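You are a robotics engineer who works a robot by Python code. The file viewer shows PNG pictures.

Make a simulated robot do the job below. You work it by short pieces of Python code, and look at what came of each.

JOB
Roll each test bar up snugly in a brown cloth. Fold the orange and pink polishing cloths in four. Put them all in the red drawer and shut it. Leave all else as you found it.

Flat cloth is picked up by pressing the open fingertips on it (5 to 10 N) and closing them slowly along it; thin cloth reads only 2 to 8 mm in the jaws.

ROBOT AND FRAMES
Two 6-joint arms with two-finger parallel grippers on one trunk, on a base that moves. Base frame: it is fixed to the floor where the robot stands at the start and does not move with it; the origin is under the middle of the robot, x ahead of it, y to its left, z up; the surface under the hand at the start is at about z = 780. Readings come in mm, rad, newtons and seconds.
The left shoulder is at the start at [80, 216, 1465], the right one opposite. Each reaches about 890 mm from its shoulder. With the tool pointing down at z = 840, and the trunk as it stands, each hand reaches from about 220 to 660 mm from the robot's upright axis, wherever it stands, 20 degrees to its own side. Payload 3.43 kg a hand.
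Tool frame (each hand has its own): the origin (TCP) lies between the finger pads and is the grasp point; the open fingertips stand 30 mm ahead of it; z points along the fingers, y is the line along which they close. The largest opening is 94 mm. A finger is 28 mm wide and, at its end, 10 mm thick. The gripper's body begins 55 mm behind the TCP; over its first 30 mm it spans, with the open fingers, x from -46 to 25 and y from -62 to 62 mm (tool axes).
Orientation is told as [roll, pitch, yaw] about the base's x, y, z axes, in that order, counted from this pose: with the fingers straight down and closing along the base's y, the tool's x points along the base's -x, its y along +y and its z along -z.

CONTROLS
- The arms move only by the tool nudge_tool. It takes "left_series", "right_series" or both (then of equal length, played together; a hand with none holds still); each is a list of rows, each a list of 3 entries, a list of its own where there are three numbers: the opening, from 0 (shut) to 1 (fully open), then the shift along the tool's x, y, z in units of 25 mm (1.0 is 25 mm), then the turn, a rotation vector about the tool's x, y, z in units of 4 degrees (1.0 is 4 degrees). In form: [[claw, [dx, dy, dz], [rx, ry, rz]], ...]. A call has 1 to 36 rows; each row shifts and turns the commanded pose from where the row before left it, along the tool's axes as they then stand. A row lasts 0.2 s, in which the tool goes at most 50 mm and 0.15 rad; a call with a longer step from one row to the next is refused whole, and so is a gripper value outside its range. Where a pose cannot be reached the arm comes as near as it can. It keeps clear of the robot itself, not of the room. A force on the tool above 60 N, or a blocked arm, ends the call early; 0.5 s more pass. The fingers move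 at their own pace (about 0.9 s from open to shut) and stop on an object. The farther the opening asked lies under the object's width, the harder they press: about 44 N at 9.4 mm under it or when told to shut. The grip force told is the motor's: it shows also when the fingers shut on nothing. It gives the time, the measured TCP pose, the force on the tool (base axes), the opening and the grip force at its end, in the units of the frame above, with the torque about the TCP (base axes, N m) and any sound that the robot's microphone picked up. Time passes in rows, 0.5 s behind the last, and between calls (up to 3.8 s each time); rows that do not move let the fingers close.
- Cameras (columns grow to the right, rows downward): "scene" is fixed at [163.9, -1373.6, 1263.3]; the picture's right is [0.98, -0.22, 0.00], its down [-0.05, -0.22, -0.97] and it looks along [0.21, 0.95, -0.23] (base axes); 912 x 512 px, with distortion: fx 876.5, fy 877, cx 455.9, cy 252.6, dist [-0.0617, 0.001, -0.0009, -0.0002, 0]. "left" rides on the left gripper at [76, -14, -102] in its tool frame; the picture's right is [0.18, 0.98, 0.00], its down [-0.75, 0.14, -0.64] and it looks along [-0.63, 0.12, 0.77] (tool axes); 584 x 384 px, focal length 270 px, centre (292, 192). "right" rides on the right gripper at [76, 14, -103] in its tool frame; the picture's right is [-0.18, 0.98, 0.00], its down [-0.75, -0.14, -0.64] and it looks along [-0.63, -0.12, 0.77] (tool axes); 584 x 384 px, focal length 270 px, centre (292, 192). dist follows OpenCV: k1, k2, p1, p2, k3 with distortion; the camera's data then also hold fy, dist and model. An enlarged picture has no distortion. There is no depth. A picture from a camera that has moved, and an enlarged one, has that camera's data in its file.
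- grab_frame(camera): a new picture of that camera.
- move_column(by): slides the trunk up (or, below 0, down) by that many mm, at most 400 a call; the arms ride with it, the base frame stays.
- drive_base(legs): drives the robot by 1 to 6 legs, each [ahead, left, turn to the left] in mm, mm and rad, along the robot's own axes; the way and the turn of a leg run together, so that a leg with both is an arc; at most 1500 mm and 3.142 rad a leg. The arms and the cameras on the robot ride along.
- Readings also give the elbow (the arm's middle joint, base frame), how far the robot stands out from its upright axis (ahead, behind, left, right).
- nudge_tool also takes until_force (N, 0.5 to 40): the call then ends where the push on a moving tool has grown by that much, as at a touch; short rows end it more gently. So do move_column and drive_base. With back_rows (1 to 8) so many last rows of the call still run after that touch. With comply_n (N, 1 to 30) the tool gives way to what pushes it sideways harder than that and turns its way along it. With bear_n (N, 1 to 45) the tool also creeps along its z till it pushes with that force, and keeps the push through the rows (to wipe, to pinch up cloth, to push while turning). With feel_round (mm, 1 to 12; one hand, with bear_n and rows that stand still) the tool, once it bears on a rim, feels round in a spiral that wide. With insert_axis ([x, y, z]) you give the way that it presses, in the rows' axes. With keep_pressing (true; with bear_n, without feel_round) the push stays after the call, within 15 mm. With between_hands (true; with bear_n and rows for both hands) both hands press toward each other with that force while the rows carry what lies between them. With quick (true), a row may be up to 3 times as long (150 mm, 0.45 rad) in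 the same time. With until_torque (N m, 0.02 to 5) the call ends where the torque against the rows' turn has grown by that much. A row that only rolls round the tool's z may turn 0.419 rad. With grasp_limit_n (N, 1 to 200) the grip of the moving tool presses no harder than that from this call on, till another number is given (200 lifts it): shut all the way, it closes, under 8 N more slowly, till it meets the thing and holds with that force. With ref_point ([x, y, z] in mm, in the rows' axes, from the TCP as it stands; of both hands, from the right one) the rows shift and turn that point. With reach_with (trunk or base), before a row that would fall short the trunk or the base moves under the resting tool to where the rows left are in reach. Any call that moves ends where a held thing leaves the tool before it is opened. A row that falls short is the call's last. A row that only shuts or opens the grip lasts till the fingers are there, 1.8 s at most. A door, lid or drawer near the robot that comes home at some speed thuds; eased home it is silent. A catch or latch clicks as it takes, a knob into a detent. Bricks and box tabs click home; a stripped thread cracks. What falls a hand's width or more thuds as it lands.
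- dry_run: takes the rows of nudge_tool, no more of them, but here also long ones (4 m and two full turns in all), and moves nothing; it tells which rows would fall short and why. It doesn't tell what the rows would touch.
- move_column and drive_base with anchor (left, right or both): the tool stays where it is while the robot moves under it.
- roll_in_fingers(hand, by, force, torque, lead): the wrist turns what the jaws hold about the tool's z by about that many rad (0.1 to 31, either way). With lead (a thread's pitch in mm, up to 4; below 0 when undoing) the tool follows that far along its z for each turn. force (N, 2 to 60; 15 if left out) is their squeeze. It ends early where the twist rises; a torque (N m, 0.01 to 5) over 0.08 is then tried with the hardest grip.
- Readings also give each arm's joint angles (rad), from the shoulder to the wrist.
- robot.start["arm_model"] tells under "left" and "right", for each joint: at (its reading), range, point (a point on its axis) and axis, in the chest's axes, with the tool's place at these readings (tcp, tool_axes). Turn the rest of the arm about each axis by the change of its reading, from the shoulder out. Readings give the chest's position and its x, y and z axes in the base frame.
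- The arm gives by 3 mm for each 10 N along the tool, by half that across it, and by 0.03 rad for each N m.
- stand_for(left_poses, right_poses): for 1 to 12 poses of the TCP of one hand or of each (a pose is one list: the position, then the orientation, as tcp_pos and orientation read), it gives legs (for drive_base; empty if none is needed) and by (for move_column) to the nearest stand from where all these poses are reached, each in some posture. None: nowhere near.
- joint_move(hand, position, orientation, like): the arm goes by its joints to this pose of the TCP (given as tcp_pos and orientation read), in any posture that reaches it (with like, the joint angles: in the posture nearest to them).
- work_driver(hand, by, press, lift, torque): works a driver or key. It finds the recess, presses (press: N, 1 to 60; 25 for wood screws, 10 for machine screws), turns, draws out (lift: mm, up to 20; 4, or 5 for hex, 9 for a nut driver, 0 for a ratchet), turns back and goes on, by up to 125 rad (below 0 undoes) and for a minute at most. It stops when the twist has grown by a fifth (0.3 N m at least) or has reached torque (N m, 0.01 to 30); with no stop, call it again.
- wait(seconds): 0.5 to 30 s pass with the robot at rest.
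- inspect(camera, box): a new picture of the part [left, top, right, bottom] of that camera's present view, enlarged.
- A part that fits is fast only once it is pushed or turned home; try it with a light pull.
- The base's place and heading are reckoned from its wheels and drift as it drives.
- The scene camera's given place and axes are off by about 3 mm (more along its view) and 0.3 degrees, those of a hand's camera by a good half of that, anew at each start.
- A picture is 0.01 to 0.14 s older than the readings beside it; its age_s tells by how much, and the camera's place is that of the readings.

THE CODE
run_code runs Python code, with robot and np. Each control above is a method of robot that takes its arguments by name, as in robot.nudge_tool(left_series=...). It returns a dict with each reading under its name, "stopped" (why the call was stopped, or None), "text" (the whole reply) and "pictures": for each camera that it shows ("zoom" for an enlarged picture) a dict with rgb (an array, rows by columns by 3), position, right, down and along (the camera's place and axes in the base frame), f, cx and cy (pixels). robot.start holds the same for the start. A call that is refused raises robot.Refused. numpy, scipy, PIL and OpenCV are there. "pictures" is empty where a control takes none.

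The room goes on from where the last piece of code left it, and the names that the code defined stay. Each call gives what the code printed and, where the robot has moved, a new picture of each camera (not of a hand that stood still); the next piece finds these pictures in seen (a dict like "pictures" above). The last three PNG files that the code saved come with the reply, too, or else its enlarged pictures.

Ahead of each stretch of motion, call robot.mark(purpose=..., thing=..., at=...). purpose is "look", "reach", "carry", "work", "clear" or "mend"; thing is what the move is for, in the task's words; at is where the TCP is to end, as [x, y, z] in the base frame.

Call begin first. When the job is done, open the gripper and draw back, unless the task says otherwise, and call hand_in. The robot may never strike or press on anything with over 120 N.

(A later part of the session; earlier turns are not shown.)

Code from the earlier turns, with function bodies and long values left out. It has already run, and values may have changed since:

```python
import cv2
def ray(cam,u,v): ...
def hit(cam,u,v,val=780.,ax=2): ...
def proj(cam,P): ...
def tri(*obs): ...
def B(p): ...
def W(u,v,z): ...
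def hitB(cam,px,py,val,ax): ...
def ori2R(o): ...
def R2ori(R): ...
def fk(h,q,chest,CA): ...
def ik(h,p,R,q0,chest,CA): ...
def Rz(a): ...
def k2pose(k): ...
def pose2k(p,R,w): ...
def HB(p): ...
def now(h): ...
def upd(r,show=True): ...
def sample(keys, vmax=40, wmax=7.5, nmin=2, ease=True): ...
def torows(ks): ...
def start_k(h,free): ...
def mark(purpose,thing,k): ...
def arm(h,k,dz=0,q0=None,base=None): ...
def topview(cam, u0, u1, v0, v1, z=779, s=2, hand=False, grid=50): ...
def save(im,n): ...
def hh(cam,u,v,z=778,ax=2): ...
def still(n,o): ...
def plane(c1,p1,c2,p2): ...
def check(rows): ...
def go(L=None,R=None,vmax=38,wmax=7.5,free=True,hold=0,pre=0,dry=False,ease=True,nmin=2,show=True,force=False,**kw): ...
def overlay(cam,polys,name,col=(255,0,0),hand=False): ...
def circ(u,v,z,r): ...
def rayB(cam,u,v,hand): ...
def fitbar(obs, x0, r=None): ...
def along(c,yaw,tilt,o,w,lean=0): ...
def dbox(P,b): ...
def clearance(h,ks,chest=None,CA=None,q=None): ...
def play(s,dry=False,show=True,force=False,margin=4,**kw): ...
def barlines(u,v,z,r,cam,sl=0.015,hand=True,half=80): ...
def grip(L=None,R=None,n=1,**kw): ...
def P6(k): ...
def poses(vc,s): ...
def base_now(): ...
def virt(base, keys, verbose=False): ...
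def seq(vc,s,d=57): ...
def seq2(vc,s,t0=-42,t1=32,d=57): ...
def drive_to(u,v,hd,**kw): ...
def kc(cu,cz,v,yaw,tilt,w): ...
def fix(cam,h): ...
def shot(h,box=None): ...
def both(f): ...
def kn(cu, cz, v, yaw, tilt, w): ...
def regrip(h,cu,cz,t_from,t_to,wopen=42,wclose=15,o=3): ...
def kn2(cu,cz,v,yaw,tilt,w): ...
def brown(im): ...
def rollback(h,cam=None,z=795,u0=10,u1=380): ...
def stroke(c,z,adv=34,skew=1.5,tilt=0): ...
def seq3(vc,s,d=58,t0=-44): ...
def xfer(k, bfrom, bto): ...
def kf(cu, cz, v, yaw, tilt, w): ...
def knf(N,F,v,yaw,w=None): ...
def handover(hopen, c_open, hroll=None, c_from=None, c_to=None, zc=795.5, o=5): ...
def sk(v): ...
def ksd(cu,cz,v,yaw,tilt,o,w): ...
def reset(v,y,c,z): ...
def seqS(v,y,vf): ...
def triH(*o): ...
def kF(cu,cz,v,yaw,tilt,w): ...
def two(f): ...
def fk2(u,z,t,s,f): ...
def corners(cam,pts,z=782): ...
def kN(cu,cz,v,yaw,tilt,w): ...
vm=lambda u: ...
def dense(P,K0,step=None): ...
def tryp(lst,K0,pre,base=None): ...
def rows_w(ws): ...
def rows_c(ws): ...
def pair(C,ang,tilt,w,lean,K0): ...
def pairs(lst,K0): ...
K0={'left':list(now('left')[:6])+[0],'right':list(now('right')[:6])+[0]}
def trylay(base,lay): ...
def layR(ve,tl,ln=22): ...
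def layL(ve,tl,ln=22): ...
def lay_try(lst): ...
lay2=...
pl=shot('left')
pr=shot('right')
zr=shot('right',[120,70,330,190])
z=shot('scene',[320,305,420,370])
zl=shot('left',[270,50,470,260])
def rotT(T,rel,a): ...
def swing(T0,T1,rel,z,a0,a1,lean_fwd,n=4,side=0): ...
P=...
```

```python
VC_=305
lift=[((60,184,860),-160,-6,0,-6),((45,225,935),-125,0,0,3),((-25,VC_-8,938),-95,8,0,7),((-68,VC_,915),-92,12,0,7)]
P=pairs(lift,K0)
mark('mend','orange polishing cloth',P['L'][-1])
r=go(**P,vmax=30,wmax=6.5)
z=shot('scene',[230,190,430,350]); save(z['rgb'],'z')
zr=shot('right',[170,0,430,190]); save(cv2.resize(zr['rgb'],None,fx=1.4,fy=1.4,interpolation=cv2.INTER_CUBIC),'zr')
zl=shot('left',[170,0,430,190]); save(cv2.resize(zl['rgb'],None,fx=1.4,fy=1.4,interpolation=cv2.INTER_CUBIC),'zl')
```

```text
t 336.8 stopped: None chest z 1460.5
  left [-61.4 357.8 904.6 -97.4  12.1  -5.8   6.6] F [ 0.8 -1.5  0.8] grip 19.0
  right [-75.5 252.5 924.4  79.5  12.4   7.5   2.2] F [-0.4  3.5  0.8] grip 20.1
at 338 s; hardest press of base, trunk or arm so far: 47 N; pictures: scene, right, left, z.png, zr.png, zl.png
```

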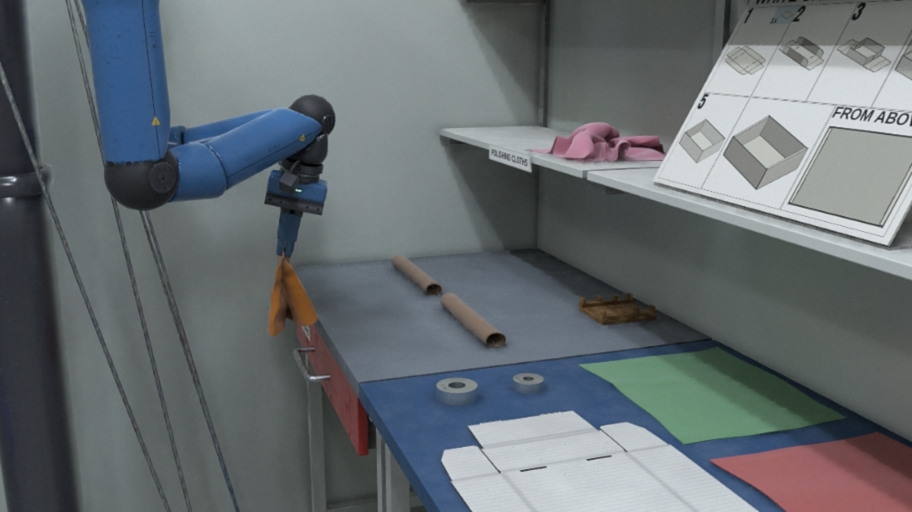

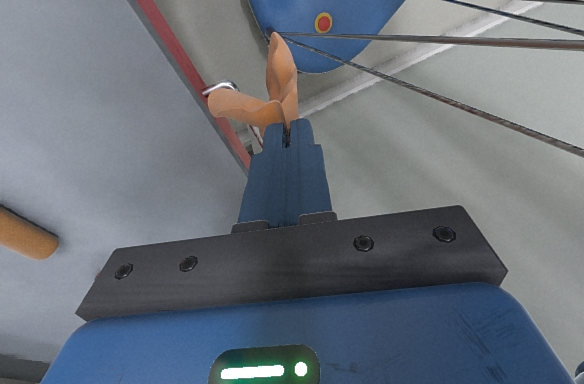

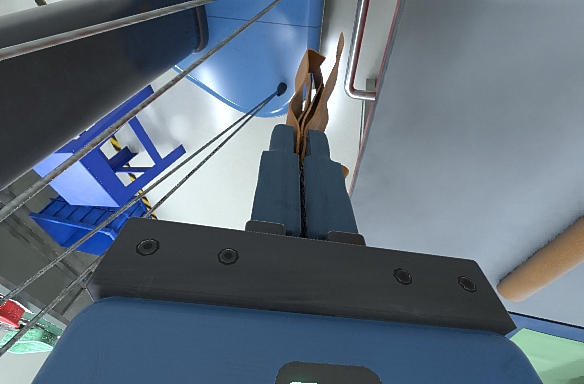

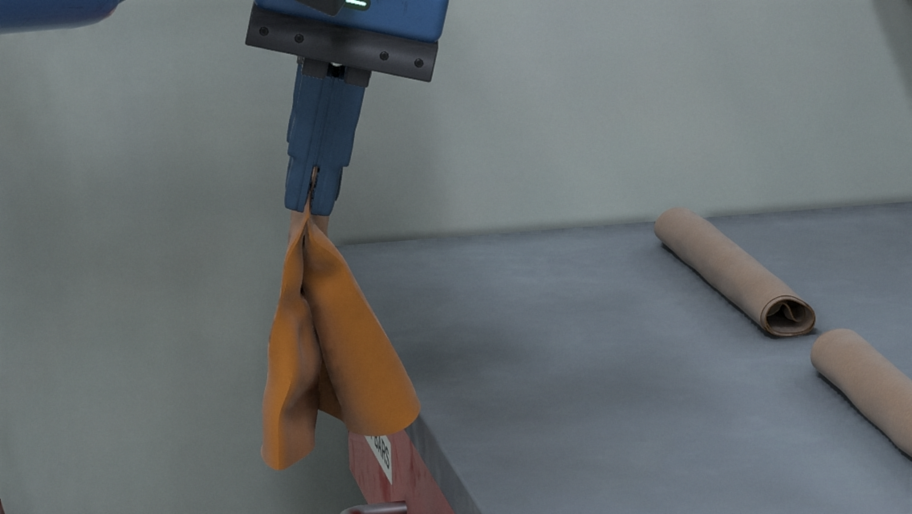

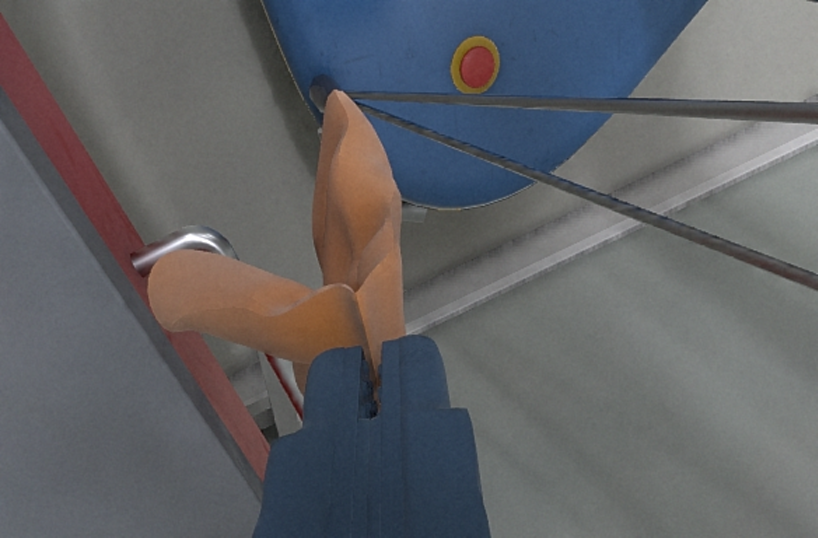

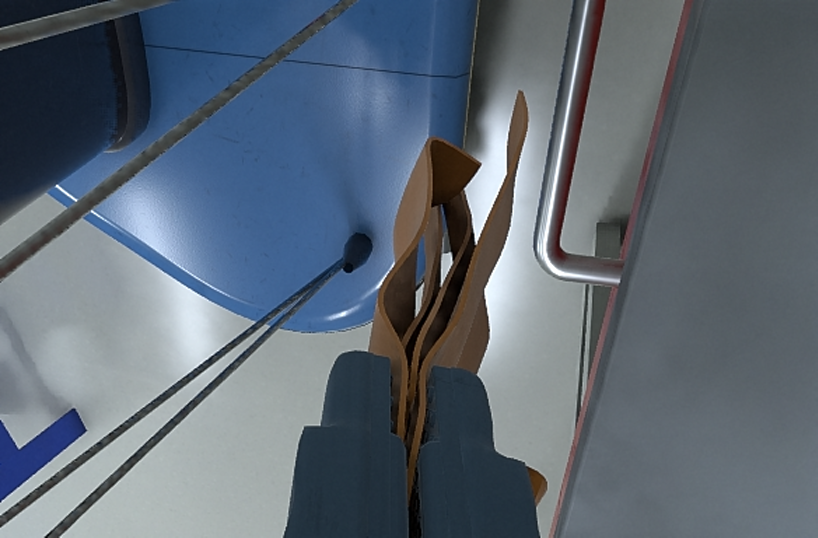

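```python
zl=shot('left',[260,20,370,140]); save(cv2.resize(zl['rgb'],None,fx=2,fy=2,interpolation=cv2.INTER_CUBIC),'zl')
z=shot('scene',[235,250,365,345]); save(z['rgb'],'z')
```

```text
at 339 s; hardest press of base, trunk or arm so far: 47 N; pictures: zl.png, z.png
```

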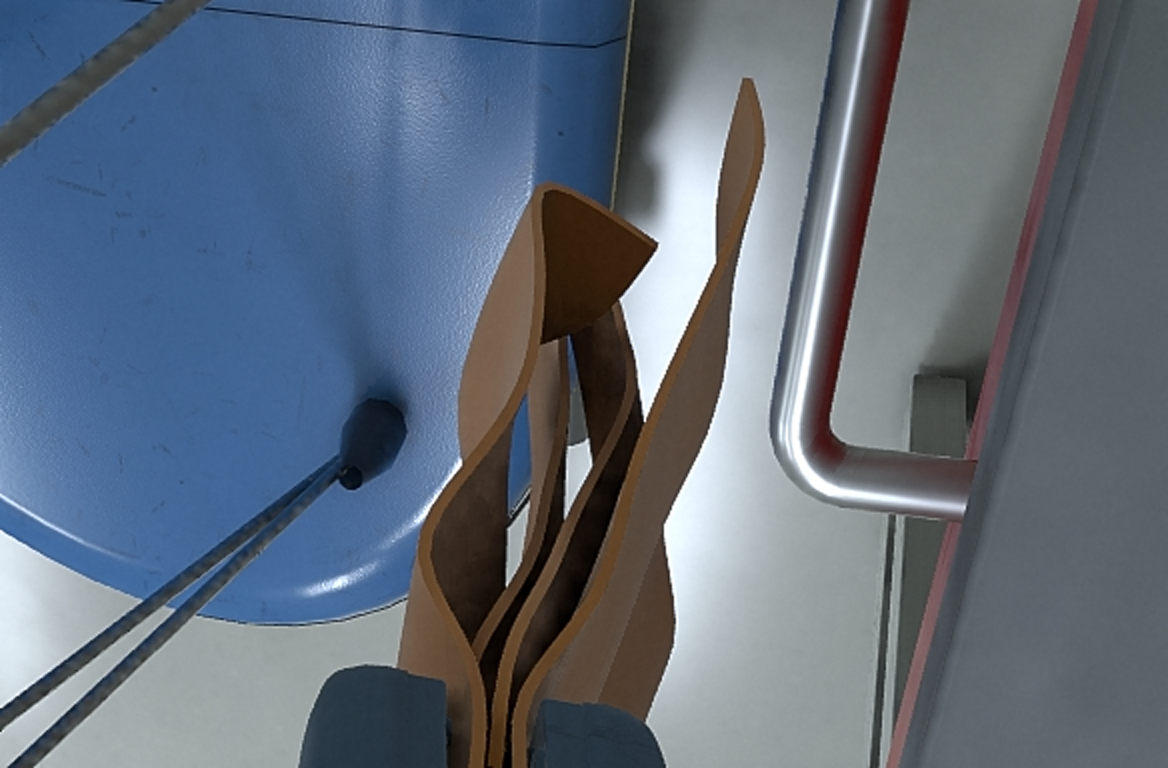

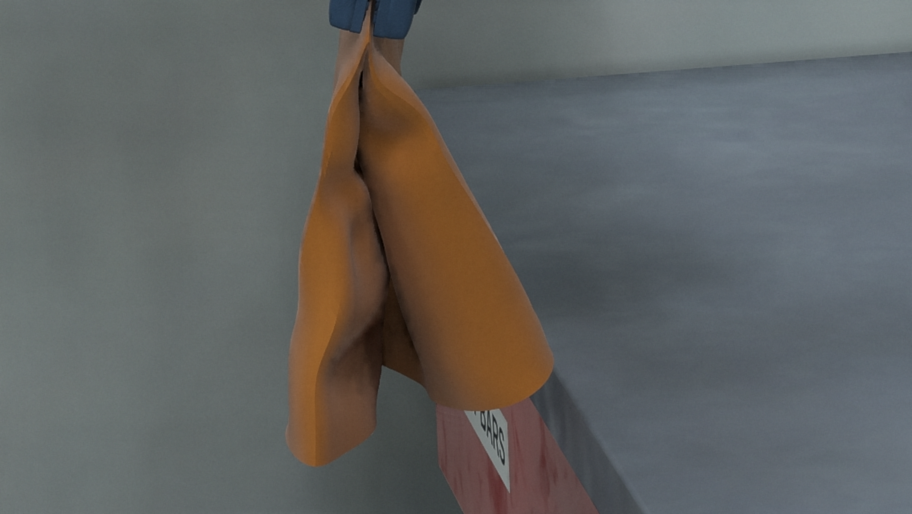

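```python
sw=[((-64,VC_,880),-92,13,0,7),((-35,VC_,858),-92,15,0,7),((25,VC_,832),-90,15,0,7),((100,VC_,803),-86,12,0,7)]
P=pairs(sw,K0)
mark('work','orange polishing cloth',P['L'][-1])
r=go(**P,vmax=20,wmax=6.5)
z=shot('scene',[280,270,440,370]); save(z['rgb'],'z')
zr=shot('right',[240,30,520,230]); save(cv2.resize(zr['rgb'],None,fx=1.4,fy=1.4,interpolation=cv2.INTER_CUBIC),'zr')
zl=shot('left',[60,30,340,230]); save(cv2.resize(zl['rgb'],None,fx=1.4,fy=1.4,interpolation=cv2.INTER_CUBIC),'zl')
```

```text
t 341.7 stopped: None chest z 1460.5
  left [104.1 356.6 795.1 -91.9  11.   -5.3   6.7] F [-2.7  0.9  0.9] grip 19.0
  right [ 97.6 252.2 810.7  85.2  12.5   6.8   2.2] F [-2.3  0.8  0.9] grip 20.1
at 343 s; hardest press of base, trunk or arm so far: 47 N; pictures: scene, right, left, z.png, zr.png, zl.png
```

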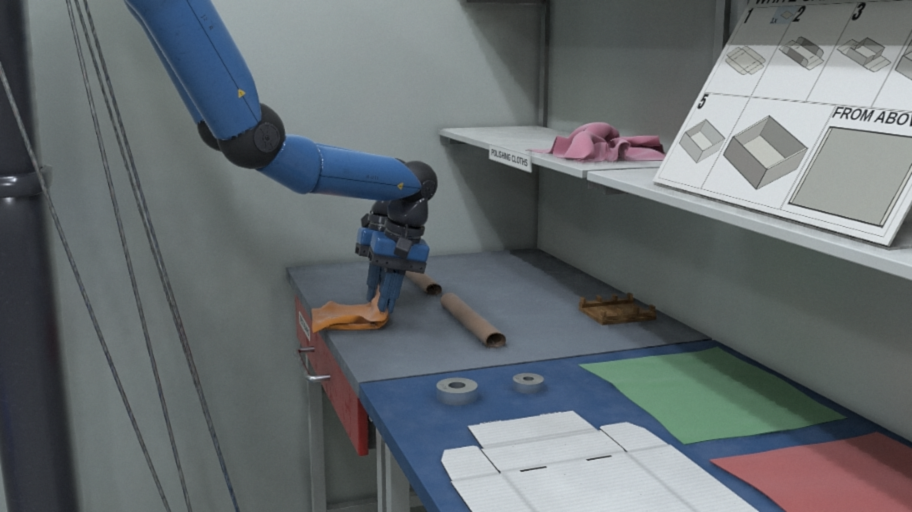

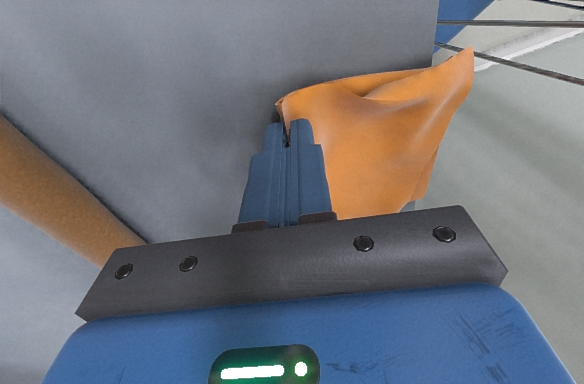

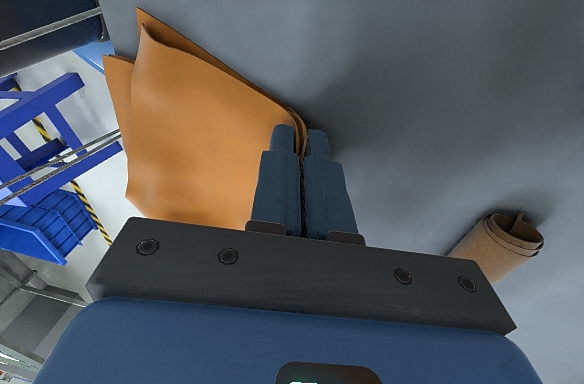

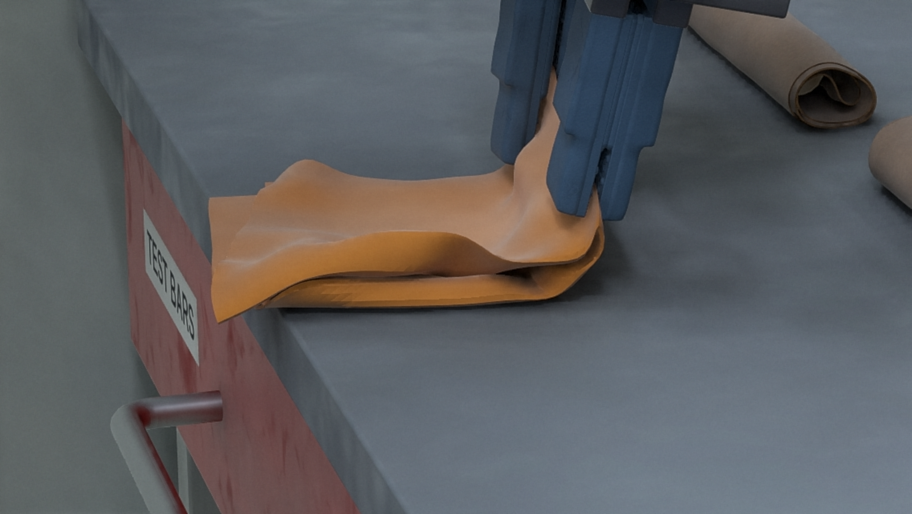

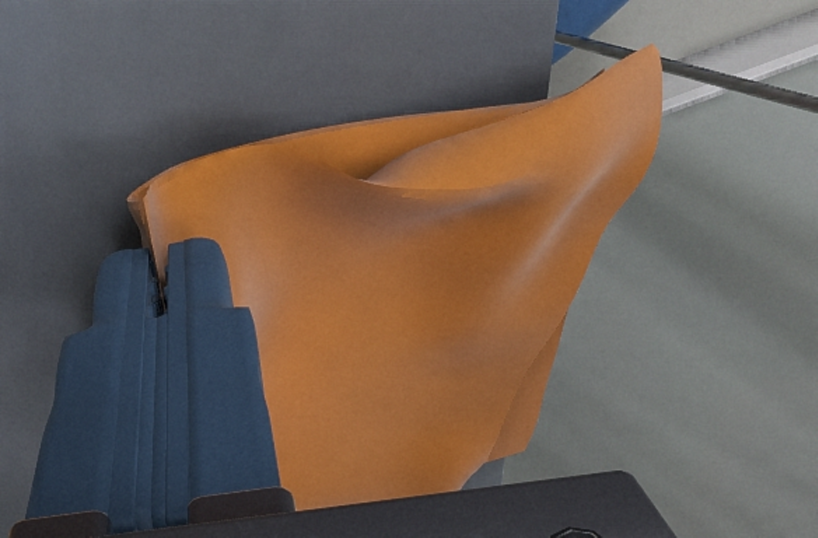

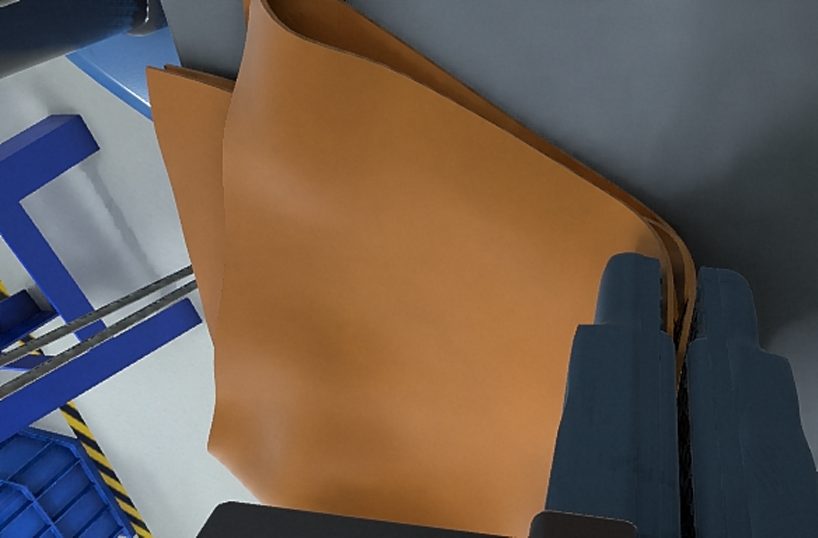

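```python
pl=shot('left'); pr=shot('right')
save(topview(pl,-60,200,190,450,z=784,s=3,hand=True,grid=20),'t');save(topview(pr,-60,200,190,450,z=786,s=3,hand=True,grid=20),'t2')
zl=shot('left',[80,0,200,90]); save(cv2.resize(zl['rgb'],None,fx=1.4,fy=1.4,interpolation=cv2.INTER_CUBIC),'zl')
```

```text
at 348 s; hardest press of base, trunk or arm so far: 47 N; pictures: t.png, t2.png, zl.png
```

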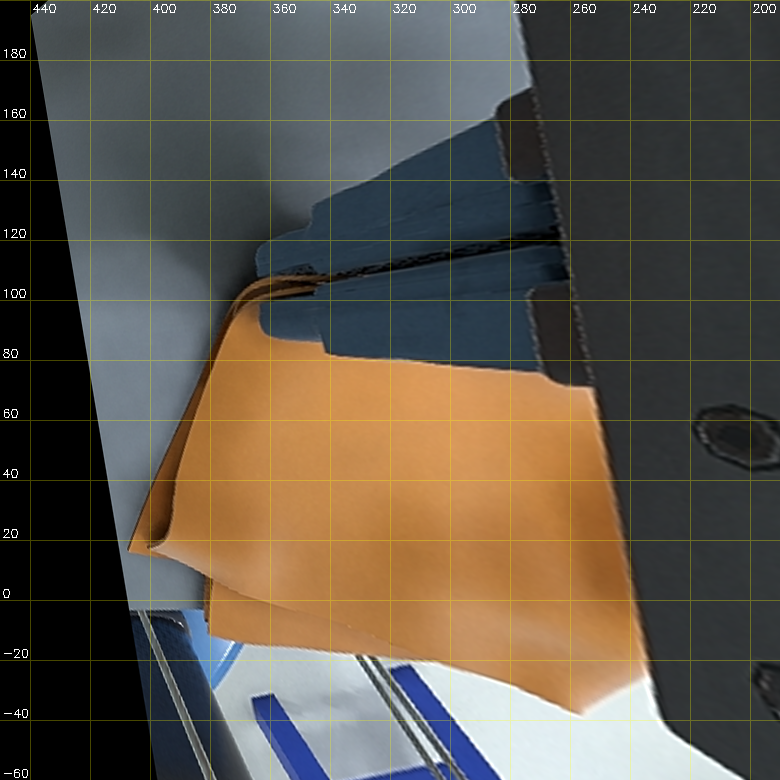

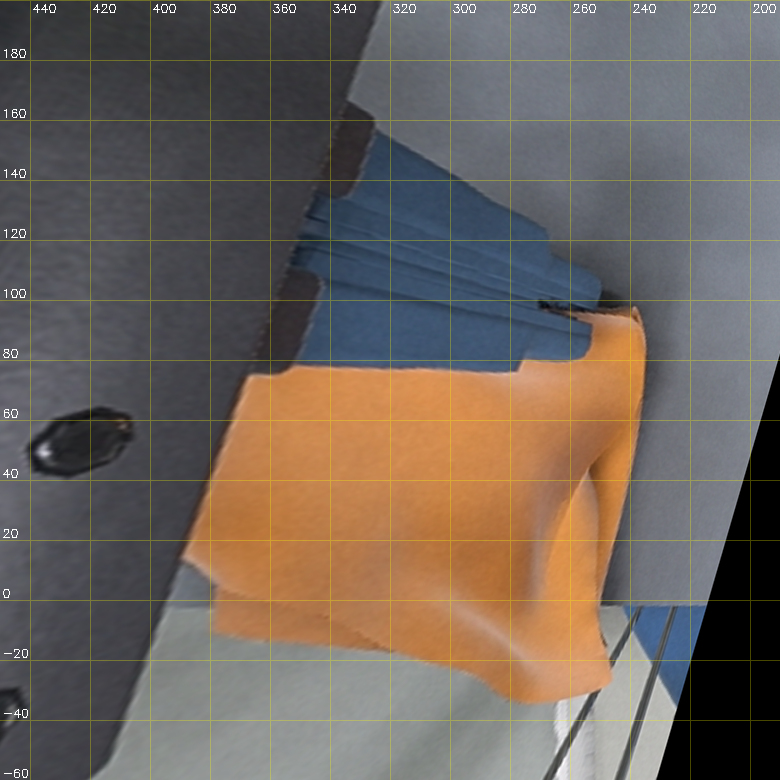

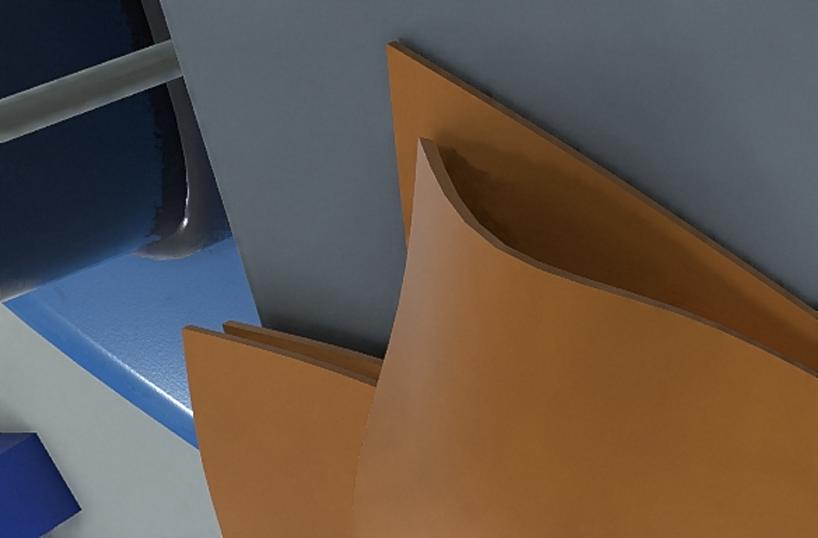

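```python
K1={'left':list(now('left')[:6])+[0],'right':list(now('right')[:6])+[0]}
c1=(now('left')[:3]+now('right')[:3])/2; print(c1)
def swing2(B0,B1,c,A,n=5,dz=0):
    return [((*rotT(np.array(B0)*(1-i/n)+np.array(B1)*i/n,(c[0]-B0[0],c[1]-B0[1]),A*i/n),c[2]+dz*i/n),A*i/n,0,0,0) for i in range(1,n+1)]
for A in (85,95):
    P=pairs(swing2((17,406),(-23,420),c1,A,dz=1),K1)
    print(np.round(P['L'][-1]),np.round(P['R'][-1]))
    go(**P,vmax=25,wmax=6.5,dry=True)
G=lambda v,yaw:[[-45,v,800,yaw,-44,0,34],[-21,v,774,yaw,-44,0,34],[-4.5,v,775.5,yaw,-44,0,34],[-7,v,787.5,yaw,-44,0,0]]
for base in ([-420,400,1460,0],[-450,400,1460,0],[-480,400,1460,0],[-450,400,1400,0]):
    wait_r=[[0,220,900,90,-20,0,34]]*4
    print(base,'L',virt(base,{'left':[[0,480,880,-60,-20,0,34]]+G(395,-90),'right':[[0,220,900,90,-20,0,34]]+wait_r}),
      'R',virt(base,{'left':[[0,560,950,0,-20,0,34]]+[[0,580,980,60,-30,0,34]]*4,'right':[[0,250,880,90,-20,0,34]]+G(435,90)}))
```

```text
[100.9 304.4 802.9]
[ 34. 502. 796.  -8.  -4. -11.   0.] [137. 487. 812. 172.   8. -12.   0.]
left clearance [(84.2, ('body', 'bench'), 0), (110.0, ('wrist', 'bench'), 0), (122.4, ('cam', 'bench'), 0)] ikerr 0.0 q_end [0.24, -0.09, 0.0, 1.56, 0.21, -1.44, -0.39]
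right clearance [(96.8, ('body', 'bench'), 1), (119.2, ('fore', 'shelf'), 3), (119.4, ('fore', 'label'), 3)] ikerr 80.6 q_end [-0.82, 0.88, 0.0, 0.22, -0.04, -1.08, -2.15]
DRY: right hand would fall short: row 5, 6, 7, 8, 9, 10, 11, 12, 13, 14, 15 (row 5: the arm is stretched; short by 20.0 mm and 0.105 rad; the last pose is in reach with the trunk moved by -300.0 mm; with reach_with the robot looks for a place from which the rows are in reach)
rows 15 NOT OK
[ 19. 511. 796.   2.  -6. -11.   0.] [123. 514. 812. 182.   6. -13.   0.]
left clearance [(84.2, ('body', 'bench'), 0), (110.0, ('wrist', 'bench'), 0), (122.4, ('cam', 'bench'), 0)] ikerr 0.0 q_end [0.27, -0.15, 0.0, 1.61, 0.21, -1.41, -0.25]
right clearance [(96.7, ('body', 'bench'), 1), (118.5, ('fore', 'shelf'), 3), (118.8, ('fore', 'label'), 3)] ikerr 86.1 q_end [-0.87, 0.88, 0.0, 0.22, -0.07, -1.06, -2.26]
DRY: right hand would fall short: row 5, 6, 7, 8, 9, 10, 11, 12, 13, 14, 15, 16, 17 (row 5: the arm is stretched; short by 18.0 mm and 0.105 rad; the last pose is in reach with the trunk moved by -350.0 mm; with reach_with the robot looks for a place from which the rows are in reach)
rows 17 NOT OK
[-420, 400, 1460, 0] L ['every row is in reach'] R ['every row is in reach']
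[-450, 400, 1460, 0] L ['every row is in reach'] R ['every row is in reach']
[-480, 400, 1460, 0] L ['every row is in reach'] R ['every row is in reach']
[-450, 400, 1400, 0] L ['every row is in reach'] R ['every row is in reach']
at 354 s; hardest press of base, trunk or arm so far: 47 N; pictures: scene
```

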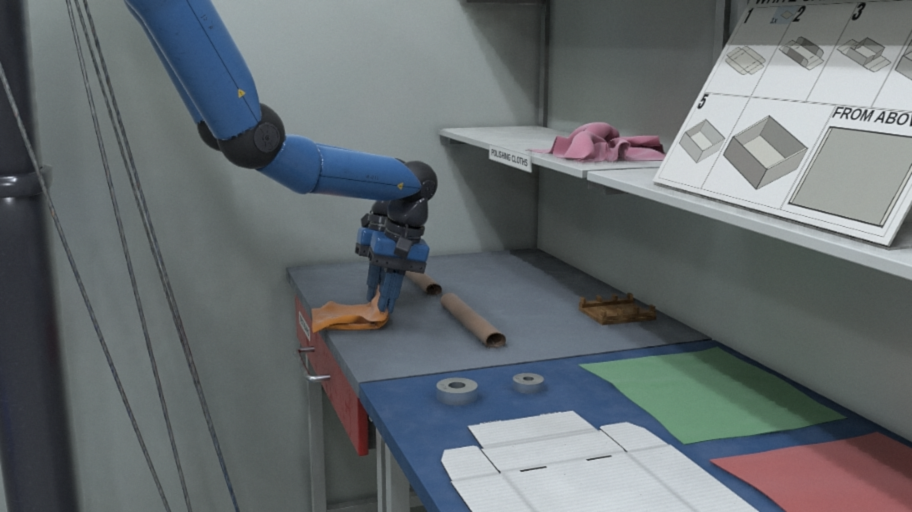

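```python
def swing3(B0,B1,c,A,n=5,dz=0,unlean=0):
    out=[]
    for i in range(1,n+1):
        f=i/n; a=A*f; p=rotT(np.array(B0)*(1-f)+np.array(B1)*f,(c[0]-B0[0],c[1]-B0[1]),a); h=np.radians(a); lf=-unlean*min(1,2.5*f)
        out.append(((p[0],p[1],c[2]+dz*f),a,lf*np.cos(h),0,-lf*np.sin(h)))
    return out
def trykeys(base,P,k0=None):
    s=sample({'left':[now('left') if k0 is None else k0[0]]+P['L'],'right':[now('right') if k0 is None else k0[1]]+P['R']},48,8,2,False)
    idx=np.unique(np.round(np.linspace(0,len(s['left'])-1,35)).astype(int))
    return len(idx),[x.replace('hand would fall short','').replace('the arm ','')[:110] for x in virt(base,{h:list(s[h][idx]) for h in s})]
for base in ([-400,400,1460,0],[-415,400,1460,0],[-400,380,1460,0]):
  for Bv,un in ((390,8),(370,8),(370,14)):
    P=pairs(swing3((17,406),(-23,Bv),c1,92,dz=1,unlean=un),K1)
    print(base,Bv,un,trykeys(base,P),np.round(P['L'][-1]),np.round(P['R'][-1]))
  print('   L',virt(base,{'left':[[0,480,880,-60,-20,0,34]]+G(345,-90),'right':[[0,180,900,90,-20,0,34]]+[[0,150,900,90,-20,0,34]]*4}),
      'R',virt(base,{'left':[[0,560,950,0,-20,0,34]]+[[0,580,980,60,-30,0,34]]*4,'right':[[0,250,880,90,-20,0,34]]+G(390,90)}))
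```

```text
[-400, 400, 1460, 0] 390 8 (13, ['right : row 8, 9, 10, 11, 12, 13 (row 8: is stretched; short by 9.0 mm and 0.052 rad']) [ 23. 480. 797.  -1.  -5.  -3.   0.] [128. 475. 811. 179.   6.  -5.   0.]
[-400, 400, 1460, 0] 370 8 (13, ['right : row 9, 10, 11, 12, 13 (row 9: is stretched; short by 20.0 mm and 0.122 rad; the last pose is in reach ']) [ 23. 460. 797.  -1.  -5.  -3.   0.] [128. 455. 811. 179.   6.  -5.   0.]
[-400, 400, 1460, 0] 370 14 (13, ['every row is in reach']) [ 23. 461. 797.  -1.  -5.   3.   0.] [128. 454. 811. 179.   7.   1.   0.]
   L ["left hand would fall short: row 2, 3, 4, 5 (row 2: the arm would meet the robot's body; short by 28.0 mm and 0.105 rad"] R ['every row is in reach']
[-415, 400, 1460, 0] 390 8 (13, ['left : row 1 (row 1: is stretched; short by 16.0 mm and 0.0 rad; another posture of reaches the last pose; wit', 'right : row 7, 8, 9, 10, 11, 12, 13 (row 7: is stretched; short by 13.0 mm and 0.07 rad']) [ 23. 480. 797.  -1.  -5.  -3.   0.] [128. 475. 811. 179.   6.  -5.   0.]
[-415, 400, 1460, 0] 370 8 (13, ['left : row 1 (row 1: is stretched; short by 16.0 mm and 0.0 rad; another posture of reaches the last pose; wit', 'right : row 7, 8, 9, 10, 11, 12, 13 (row 7: is stretched; short by 8.0 mm and 0.052 rad; the last pose is in r']) [ 23. 460. 797.  -1.  -5.  -3.   0.] [128. 455. 811. 179.   6.  -5.   0.]
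[-415, 400, 1460, 0] 370 14 (13, ['left : row 1 (row 1: is stretched; short by 16.0 mm and 0.0 rad; another posture of reaches the last pose; wit', 'right : row 9, 10, 11, 12, 13 (row 9: is stretched; short by 4.0 mm and 0.017 rad; the last pose is in reach w']) [ 23. 461. 797.  -1.  -5.   3.   0.] [128. 454. 811. 179.   7.   1.   0.]
   L ["left hand would fall short: row 2, 3, 4, 5 (row 2: the arm would meet the robot's body; short by 18.0 mm and 0.07 rad; another posture of the arm reac"] R ['every row is in reach']
[-400, 380, 1460, 0] 390 8 (13, ['right : row 8, 9, 10, 11, 12, 13 (row 8: is stretched; short by 21.0 mm and 0.122 rad']) [ 23. 480. 797.  -1.  -5.  -3.   0.] [128. 475. 811. 179.   6.  -5.   0.]
[-400, 380, 1460, 0] 370 8 (13, ['right : row 8, 9, 10, 11, 12, 13 (row 8: is stretched; short by 13.0 mm and 0.087 rad']) [ 23. 460. 797.  -1.  -5.  -3.   0.] [128. 455. 811. 179.   6.  -5.   0.]
[-400, 380, 1460, 0] 370 14 (13, ['right : row 10, 11, 12, 13 (row 10: is stretched; short by 4.0 mm and 0.017 rad']) [ 23. 461. 797.  -1.  -5.   3.   0.] [128. 454. 811. 179.   7.   1.   0.]
   L ["left hand would fall short: row 2 (row 2: the arm would meet the robot's body; short by 18.0 mm and 0.07 rad; another posture of the arm reaches the l"] R ["right hand would fall short: row 2 (row 2: the arm would meet the robot's body; short by 7.0 mm and 0.017 rad; another posture of the arm reaches the "]
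at 360 s; hardest press of base, trunk or arm so far: 47 N; pictures: scene
```

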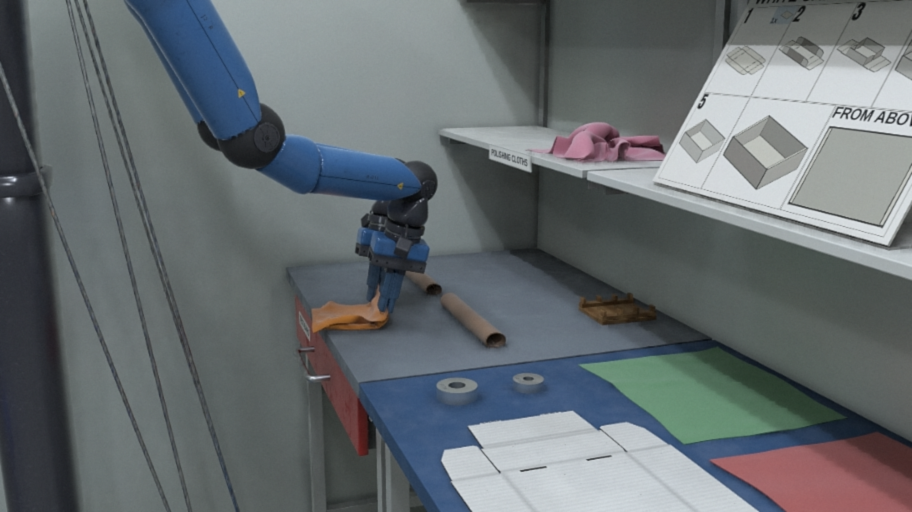

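```python
def swing4(steps,c,B0=(17,406)):
    out=[]
    for (bu,bv,a,un) in steps:
        p=rotT((bu,bv),(c[0]-B0[0],c[1]-B0[1]),a); h=np.radians(a)
        out.append(((p[0],p[1],c[2]+0.5),a,-un*np.cos(h),0,un*np.sin(h)))
    return out
for Bv,un in ((290,6),(270,6),(270,10)):
    st=[(12,345,8,4),(2,Bv+8,28,un),(-10,Bv-3,52,un),(-18,Bv-2,74,un),(-23,Bv,92,un)]
    P=pairs(swing4(st,c1),K1)
    print(Bv,un,trykeys(base_now(),P),np.round(P['L'][-1]),np.round(P['R'][-1]))
for base in ([-450,330,1460,0],[-470,350,1460,0],[-470,380,1460,0],[-450,350,1400,0]):
  print(base,'L',virt(base,{'left':[[0,400,880,-60,-20,0,34]]+G(250,-90),'right':[[0,100,900,90,-20,0,34]]+[[0,50,900,90,-20,0,34]]*4}),
      'R',virt(base,{'left':[[0,500,950,0,-20,0,34]]+[[0,520,930,80,-30,0,34]]*4,'right':[[0,200,880,90,-20,0,34]]+G(295,90)}))
```

```text
290 6 (13, ['right : row 9, 10, 11, 12, 13 (row 9: is stretched; short by 3.0 mm and 0.017 rad']) [ 23. 380. 796.  -1.  -5.  -5.   0.] [128. 375. 811. 179.   6.  -7.   0.]
270 6 (13, ['right : row 11, 12, 13 (row 11: is stretched; short by 25.0 mm and 0.14 rad']) [ 23. 360. 796.  -1.  -5.  -5.   0.] [128. 355. 811. 179.   6.  -7.   0.]
270 10 (13, ['right : row 12 (row 12: is stretched; short by 5.0 mm and 0.017 rad']) [ 23. 360. 796.  -1.  -5.  -1.   0.] [128. 355. 811. 179.   7.  -3.   0.]
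[-450, 330, 1460, 0] L ["left hand would fall short: row 2, 3, 4, 5 (row 2: the arm would meet the robot's body; short by 8.0 mm and 0.035 rad; another posture of the arm reac"] R ['every row is in reach']
[-470, 350, 1460, 0] L ["left hand would fall short: row 2 (row 2: the arm would meet the robot's body; short by 21.0 mm and 0.07 rad; another posture of the arm reaches the l"] R ['every row is in reach']
[-470, 380, 1460, 0] L ["left hand would fall short: row 2, 3, 4, 5 (row 2: the arm would meet the robot's body; short by 38.0 mm and 0.14 rad"] R ['every row is in reach']
[-450, 350, 1400, 0] L ["left hand would fall short: row 2, 3, 4, 5 (row 2: the arm would meet the robot's body; short by 18.0 mm and 0.07 rad"] R ['every row is in reach']
at 360 s; hardest press of base, trunk or arm so far: 47 N; pictures: scene
```

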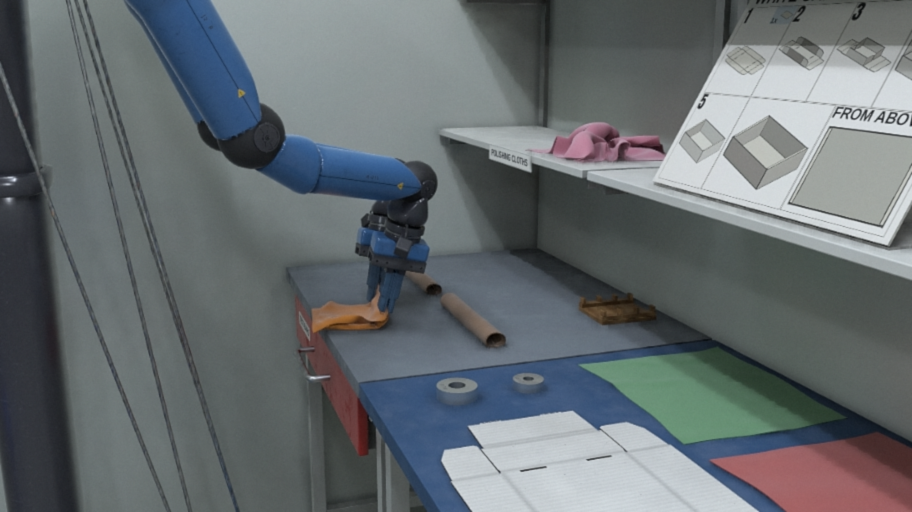

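```python
Bv=282
st=[(12,345,8,4),(2,Bv+8,28,9),(-10,Bv-3,52,10),(-18,Bv-2,74,10),(-23,Bv,92,10)]
lst=swing4(st,c1)
lst=[(a[0],a[1],a[2]-3*i/4,a[3],a[4]) for i,a in enumerate(lst)]
lst=[((a[0][0],a[0][1],a[0][2]+1.5*i/4),)+a[1:] for i,a in enumerate(lst)]
P=pairs(lst,K1); print(trykeys(base_now(),P),np.round(P['L'][-1]),np.round(P['R'][-1]))
mark('mend','orange polishing cloth',P['L'][-1])
r=go(**P,vmax=26,wmax=7)
pl=shot('left')
save(topview(pl,-60,200,200,460,z=784,s=3,hand=True,grid=20),'t')
z=shot('scene',[280,270,440,370]); save(z['rgb'],'z')
```

```text
(13, ['every row is in reach']) [ 24. 373. 795.  -1.  -8.  -1.   0.] [127. 366. 815. 178.   4.  -3.   0.]
t 363.6 stopped: None chest z 1460.4
  left [ 22.9 372.8 794.9  -1.1  -8.   -0.8   6.7] F [ 0.7  0.2 -1.6] grip 19.0
  right [127.5 366.5 814.6 178.1   3.4  -2.6   2.3] F [-1.4 -0.1 -0.3] grip 19.9
at 364 s; hardest press of base, trunk or arm so far: 47 N; pictures: scene, right, left, t.png, z.png
```

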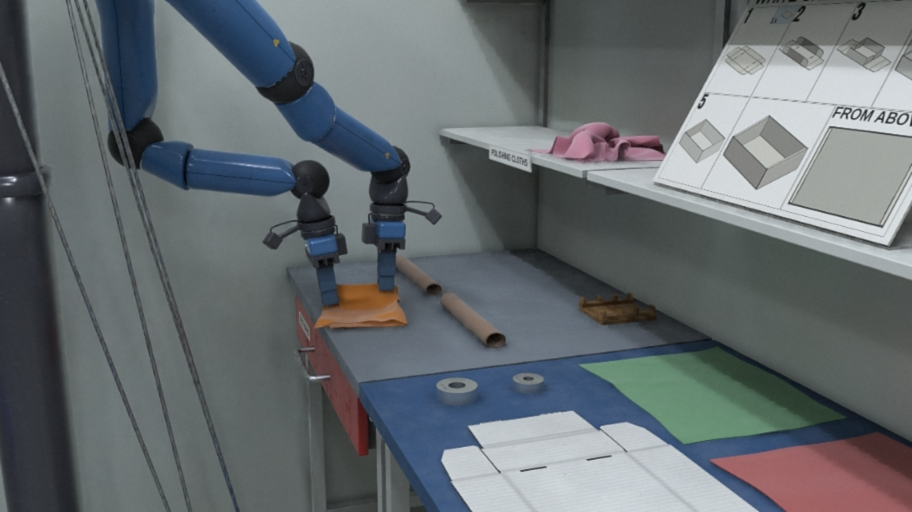

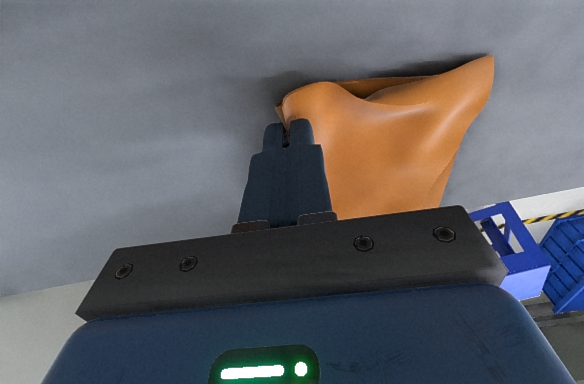

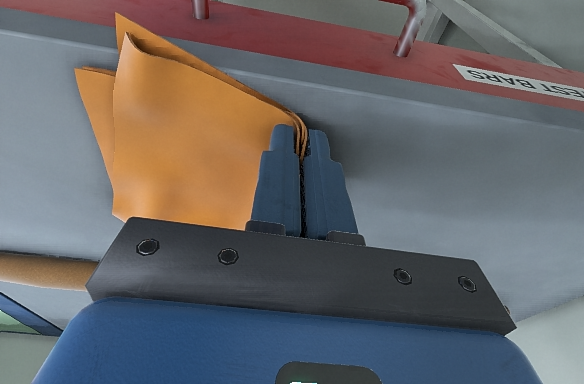

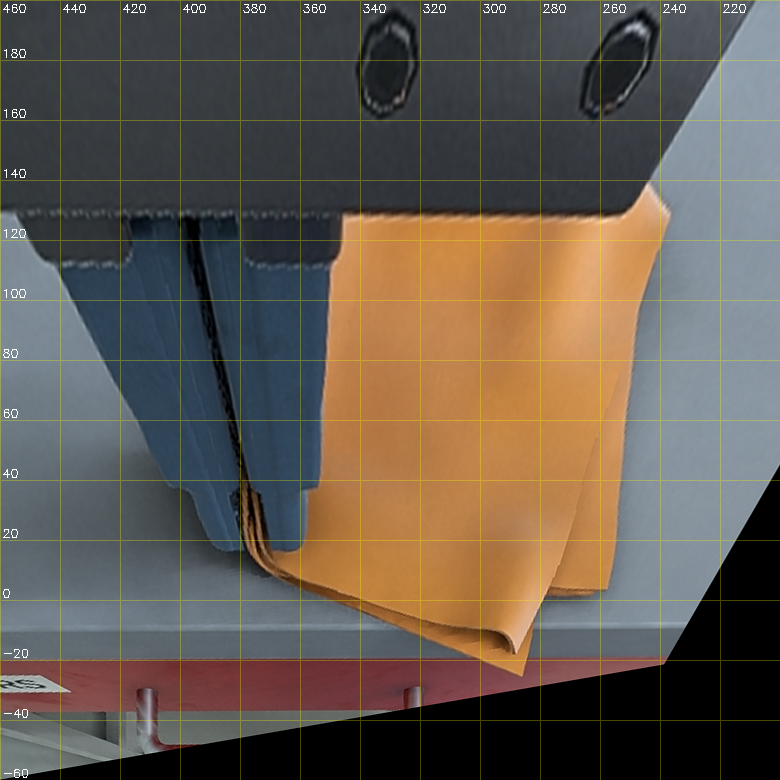

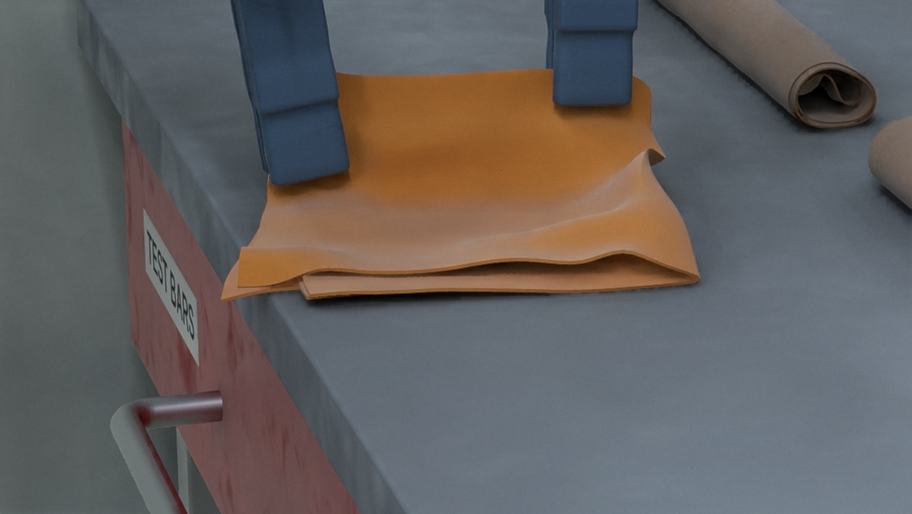

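```python
mark('mend','orange polishing cloth',[8,332,790,0,-5,0,30])
r=grip(L=26)
r=go(L=[[20,373,830,-1,-8,0,26],[15,362,852,0,-7,0,26],[10,338,842,0,-5,0,28],[8,331,795,0,-5,0,30]],vmax=26)
pl=shot('left')
save(topview(pl,-60,200,200,460,z=785,s=3,hand=True,grid=20),'t')
z=shot('scene',[280,270,440,370]); save(z['rgb'],'z')
```

```text
t 365.2 stopped: None chest z 1460.5
  left [ 23.1 372.9 794.6  -1.2  -8.   -0.8  25.7] F [ 0.3  0.5 -1.5] grip 0.1
  right [127.7 366.4 814.9 178.    3.4  -2.6   2.3] F [-1.2 -0.1 -0.2] grip 19.9
  > left_mean force: [0.57, 0.31, -1.47]
  > right_mean force: [-1.37, -0.14, -0.22]
DRY: left hand would fall short: row 4 (row 4: the arm would meet the other arm; short by 7.0 mm and 0.017 rad; another posture of the arm reaches the last pose; with reach_with the robot looks for a place from which the rows are in reach)
Traceback (most recent call last):
  File "code145", line 3, in <module>
    r=go(L=[[20,373,830,-1,-8,0,26],[15,362,852,0,-7,0,26],[10,338,842,0,-5,0,28],[8,331,795,0,-5,0,30]],vmax=26)
  File "code14", line 13, in go
    return play(s,dry,show,force,**kw)
  File "code19", line 32, in play
    if not check(part) and not force: raise RuntimeError('dry run failed at chunk %d'%i)
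                                      ^^^^^^^^^^^^^^^^^^^^^^^^^^^^^^^^^^^^^^^^^^^^^^^^^^
RuntimeError: dry run failed at chunk 0
at 365 s; hardest press of base, trunk or arm so far: 47 N; pictures: scene, left
```

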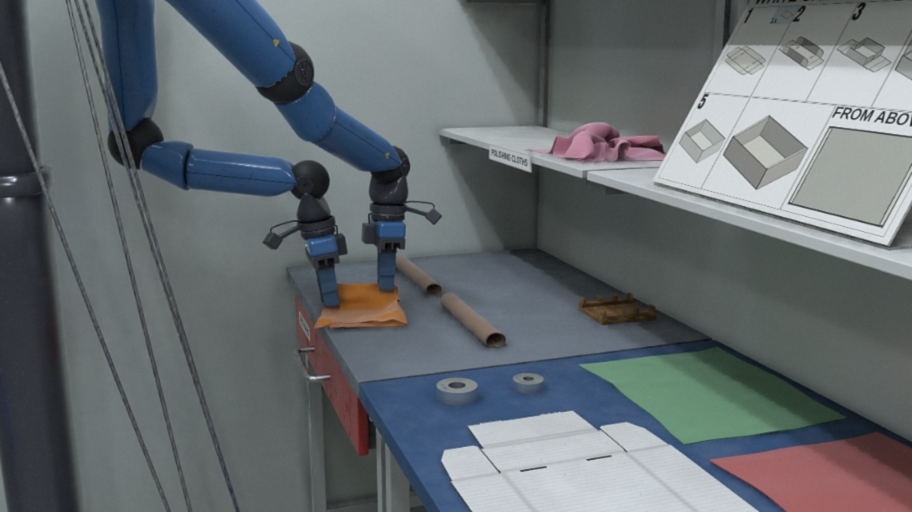

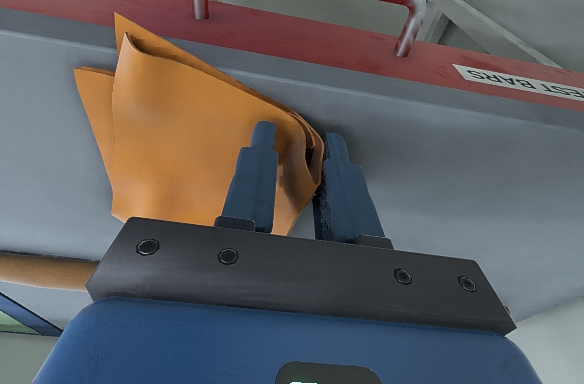

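```python
pth=[[-5,373,800,-1,-12,0,26],[-26,368,808,0,-13,0,26],[-22,342,810,0,-13,0,28],[4,332,798,0,-12,0,30]]
pull=[[6,332,789,0,-12,0,30],[4,330,798,0,-12,0,0],[2,275,798,0,-12,0,0],[2,275,815,0,-12,0,30]]
s=go(L=pth+pull,vmax=22,dry=True)
```

```text
left clearance [(96.4, ('body', 'bench'), 0), (111.7, ('wrist', 'bench'), 0), (139.9, ('cam', 'bench'), 0)] ikerr 0.0 q_end [-0.69, -0.1, 0.0, 1.63, -0.14, -1.36, 0.71]
rows 11 reach ok
at 365 s; hardest press of base, trunk or arm so far: 47 N; pictures: scene
```

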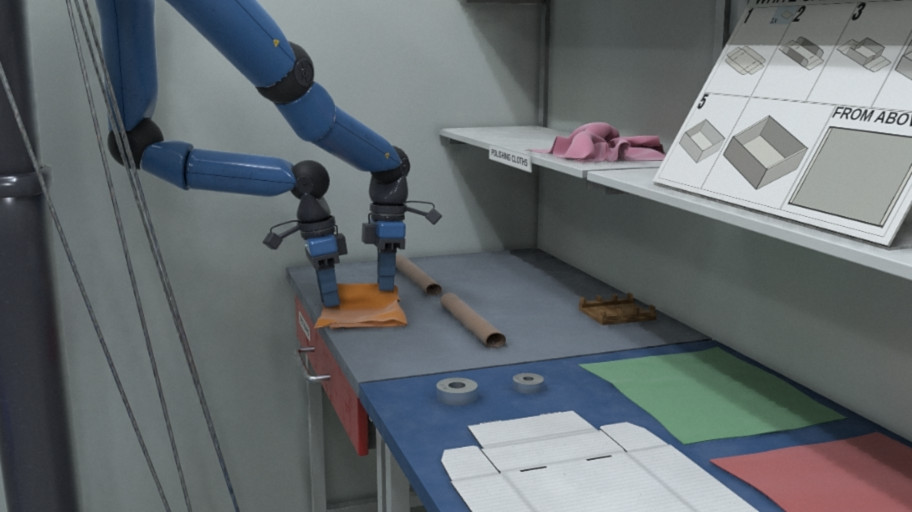

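```python
pth=[[12,378,797,-1,-9,0,36],[-10,378,803,-1,-12,0,36],[-27,368,810,0,-13,0,34],[-18,338,812,0,-12,0,30],[17,330,799,0,-10,0,30]]
r=go(L=pth,vmax=22)
pl=shot('left')
save(topview(pl,-60,200,200,460,z=785,s=3,hand=True,grid=20),'t')
z=shot('scene',[280,270,440,370]); save(z['rgb'],'z')
```

```text
t 367.2 stopped: None chest z 1460.5
  left [ 17.5 329.1 799.2   0.  -10.1   0.1  30.7] F [-0.8 -0.7  0. ] grip 0.1
  right [127.9 366.3 814.6 178.    3.4  -2.6   2.3] F [-0.6  0.3  0.2] grip 20.0
at 367 s; hardest press of base, trunk or arm so far: 47 N; pictures: scene, left, t.png, z.png
```

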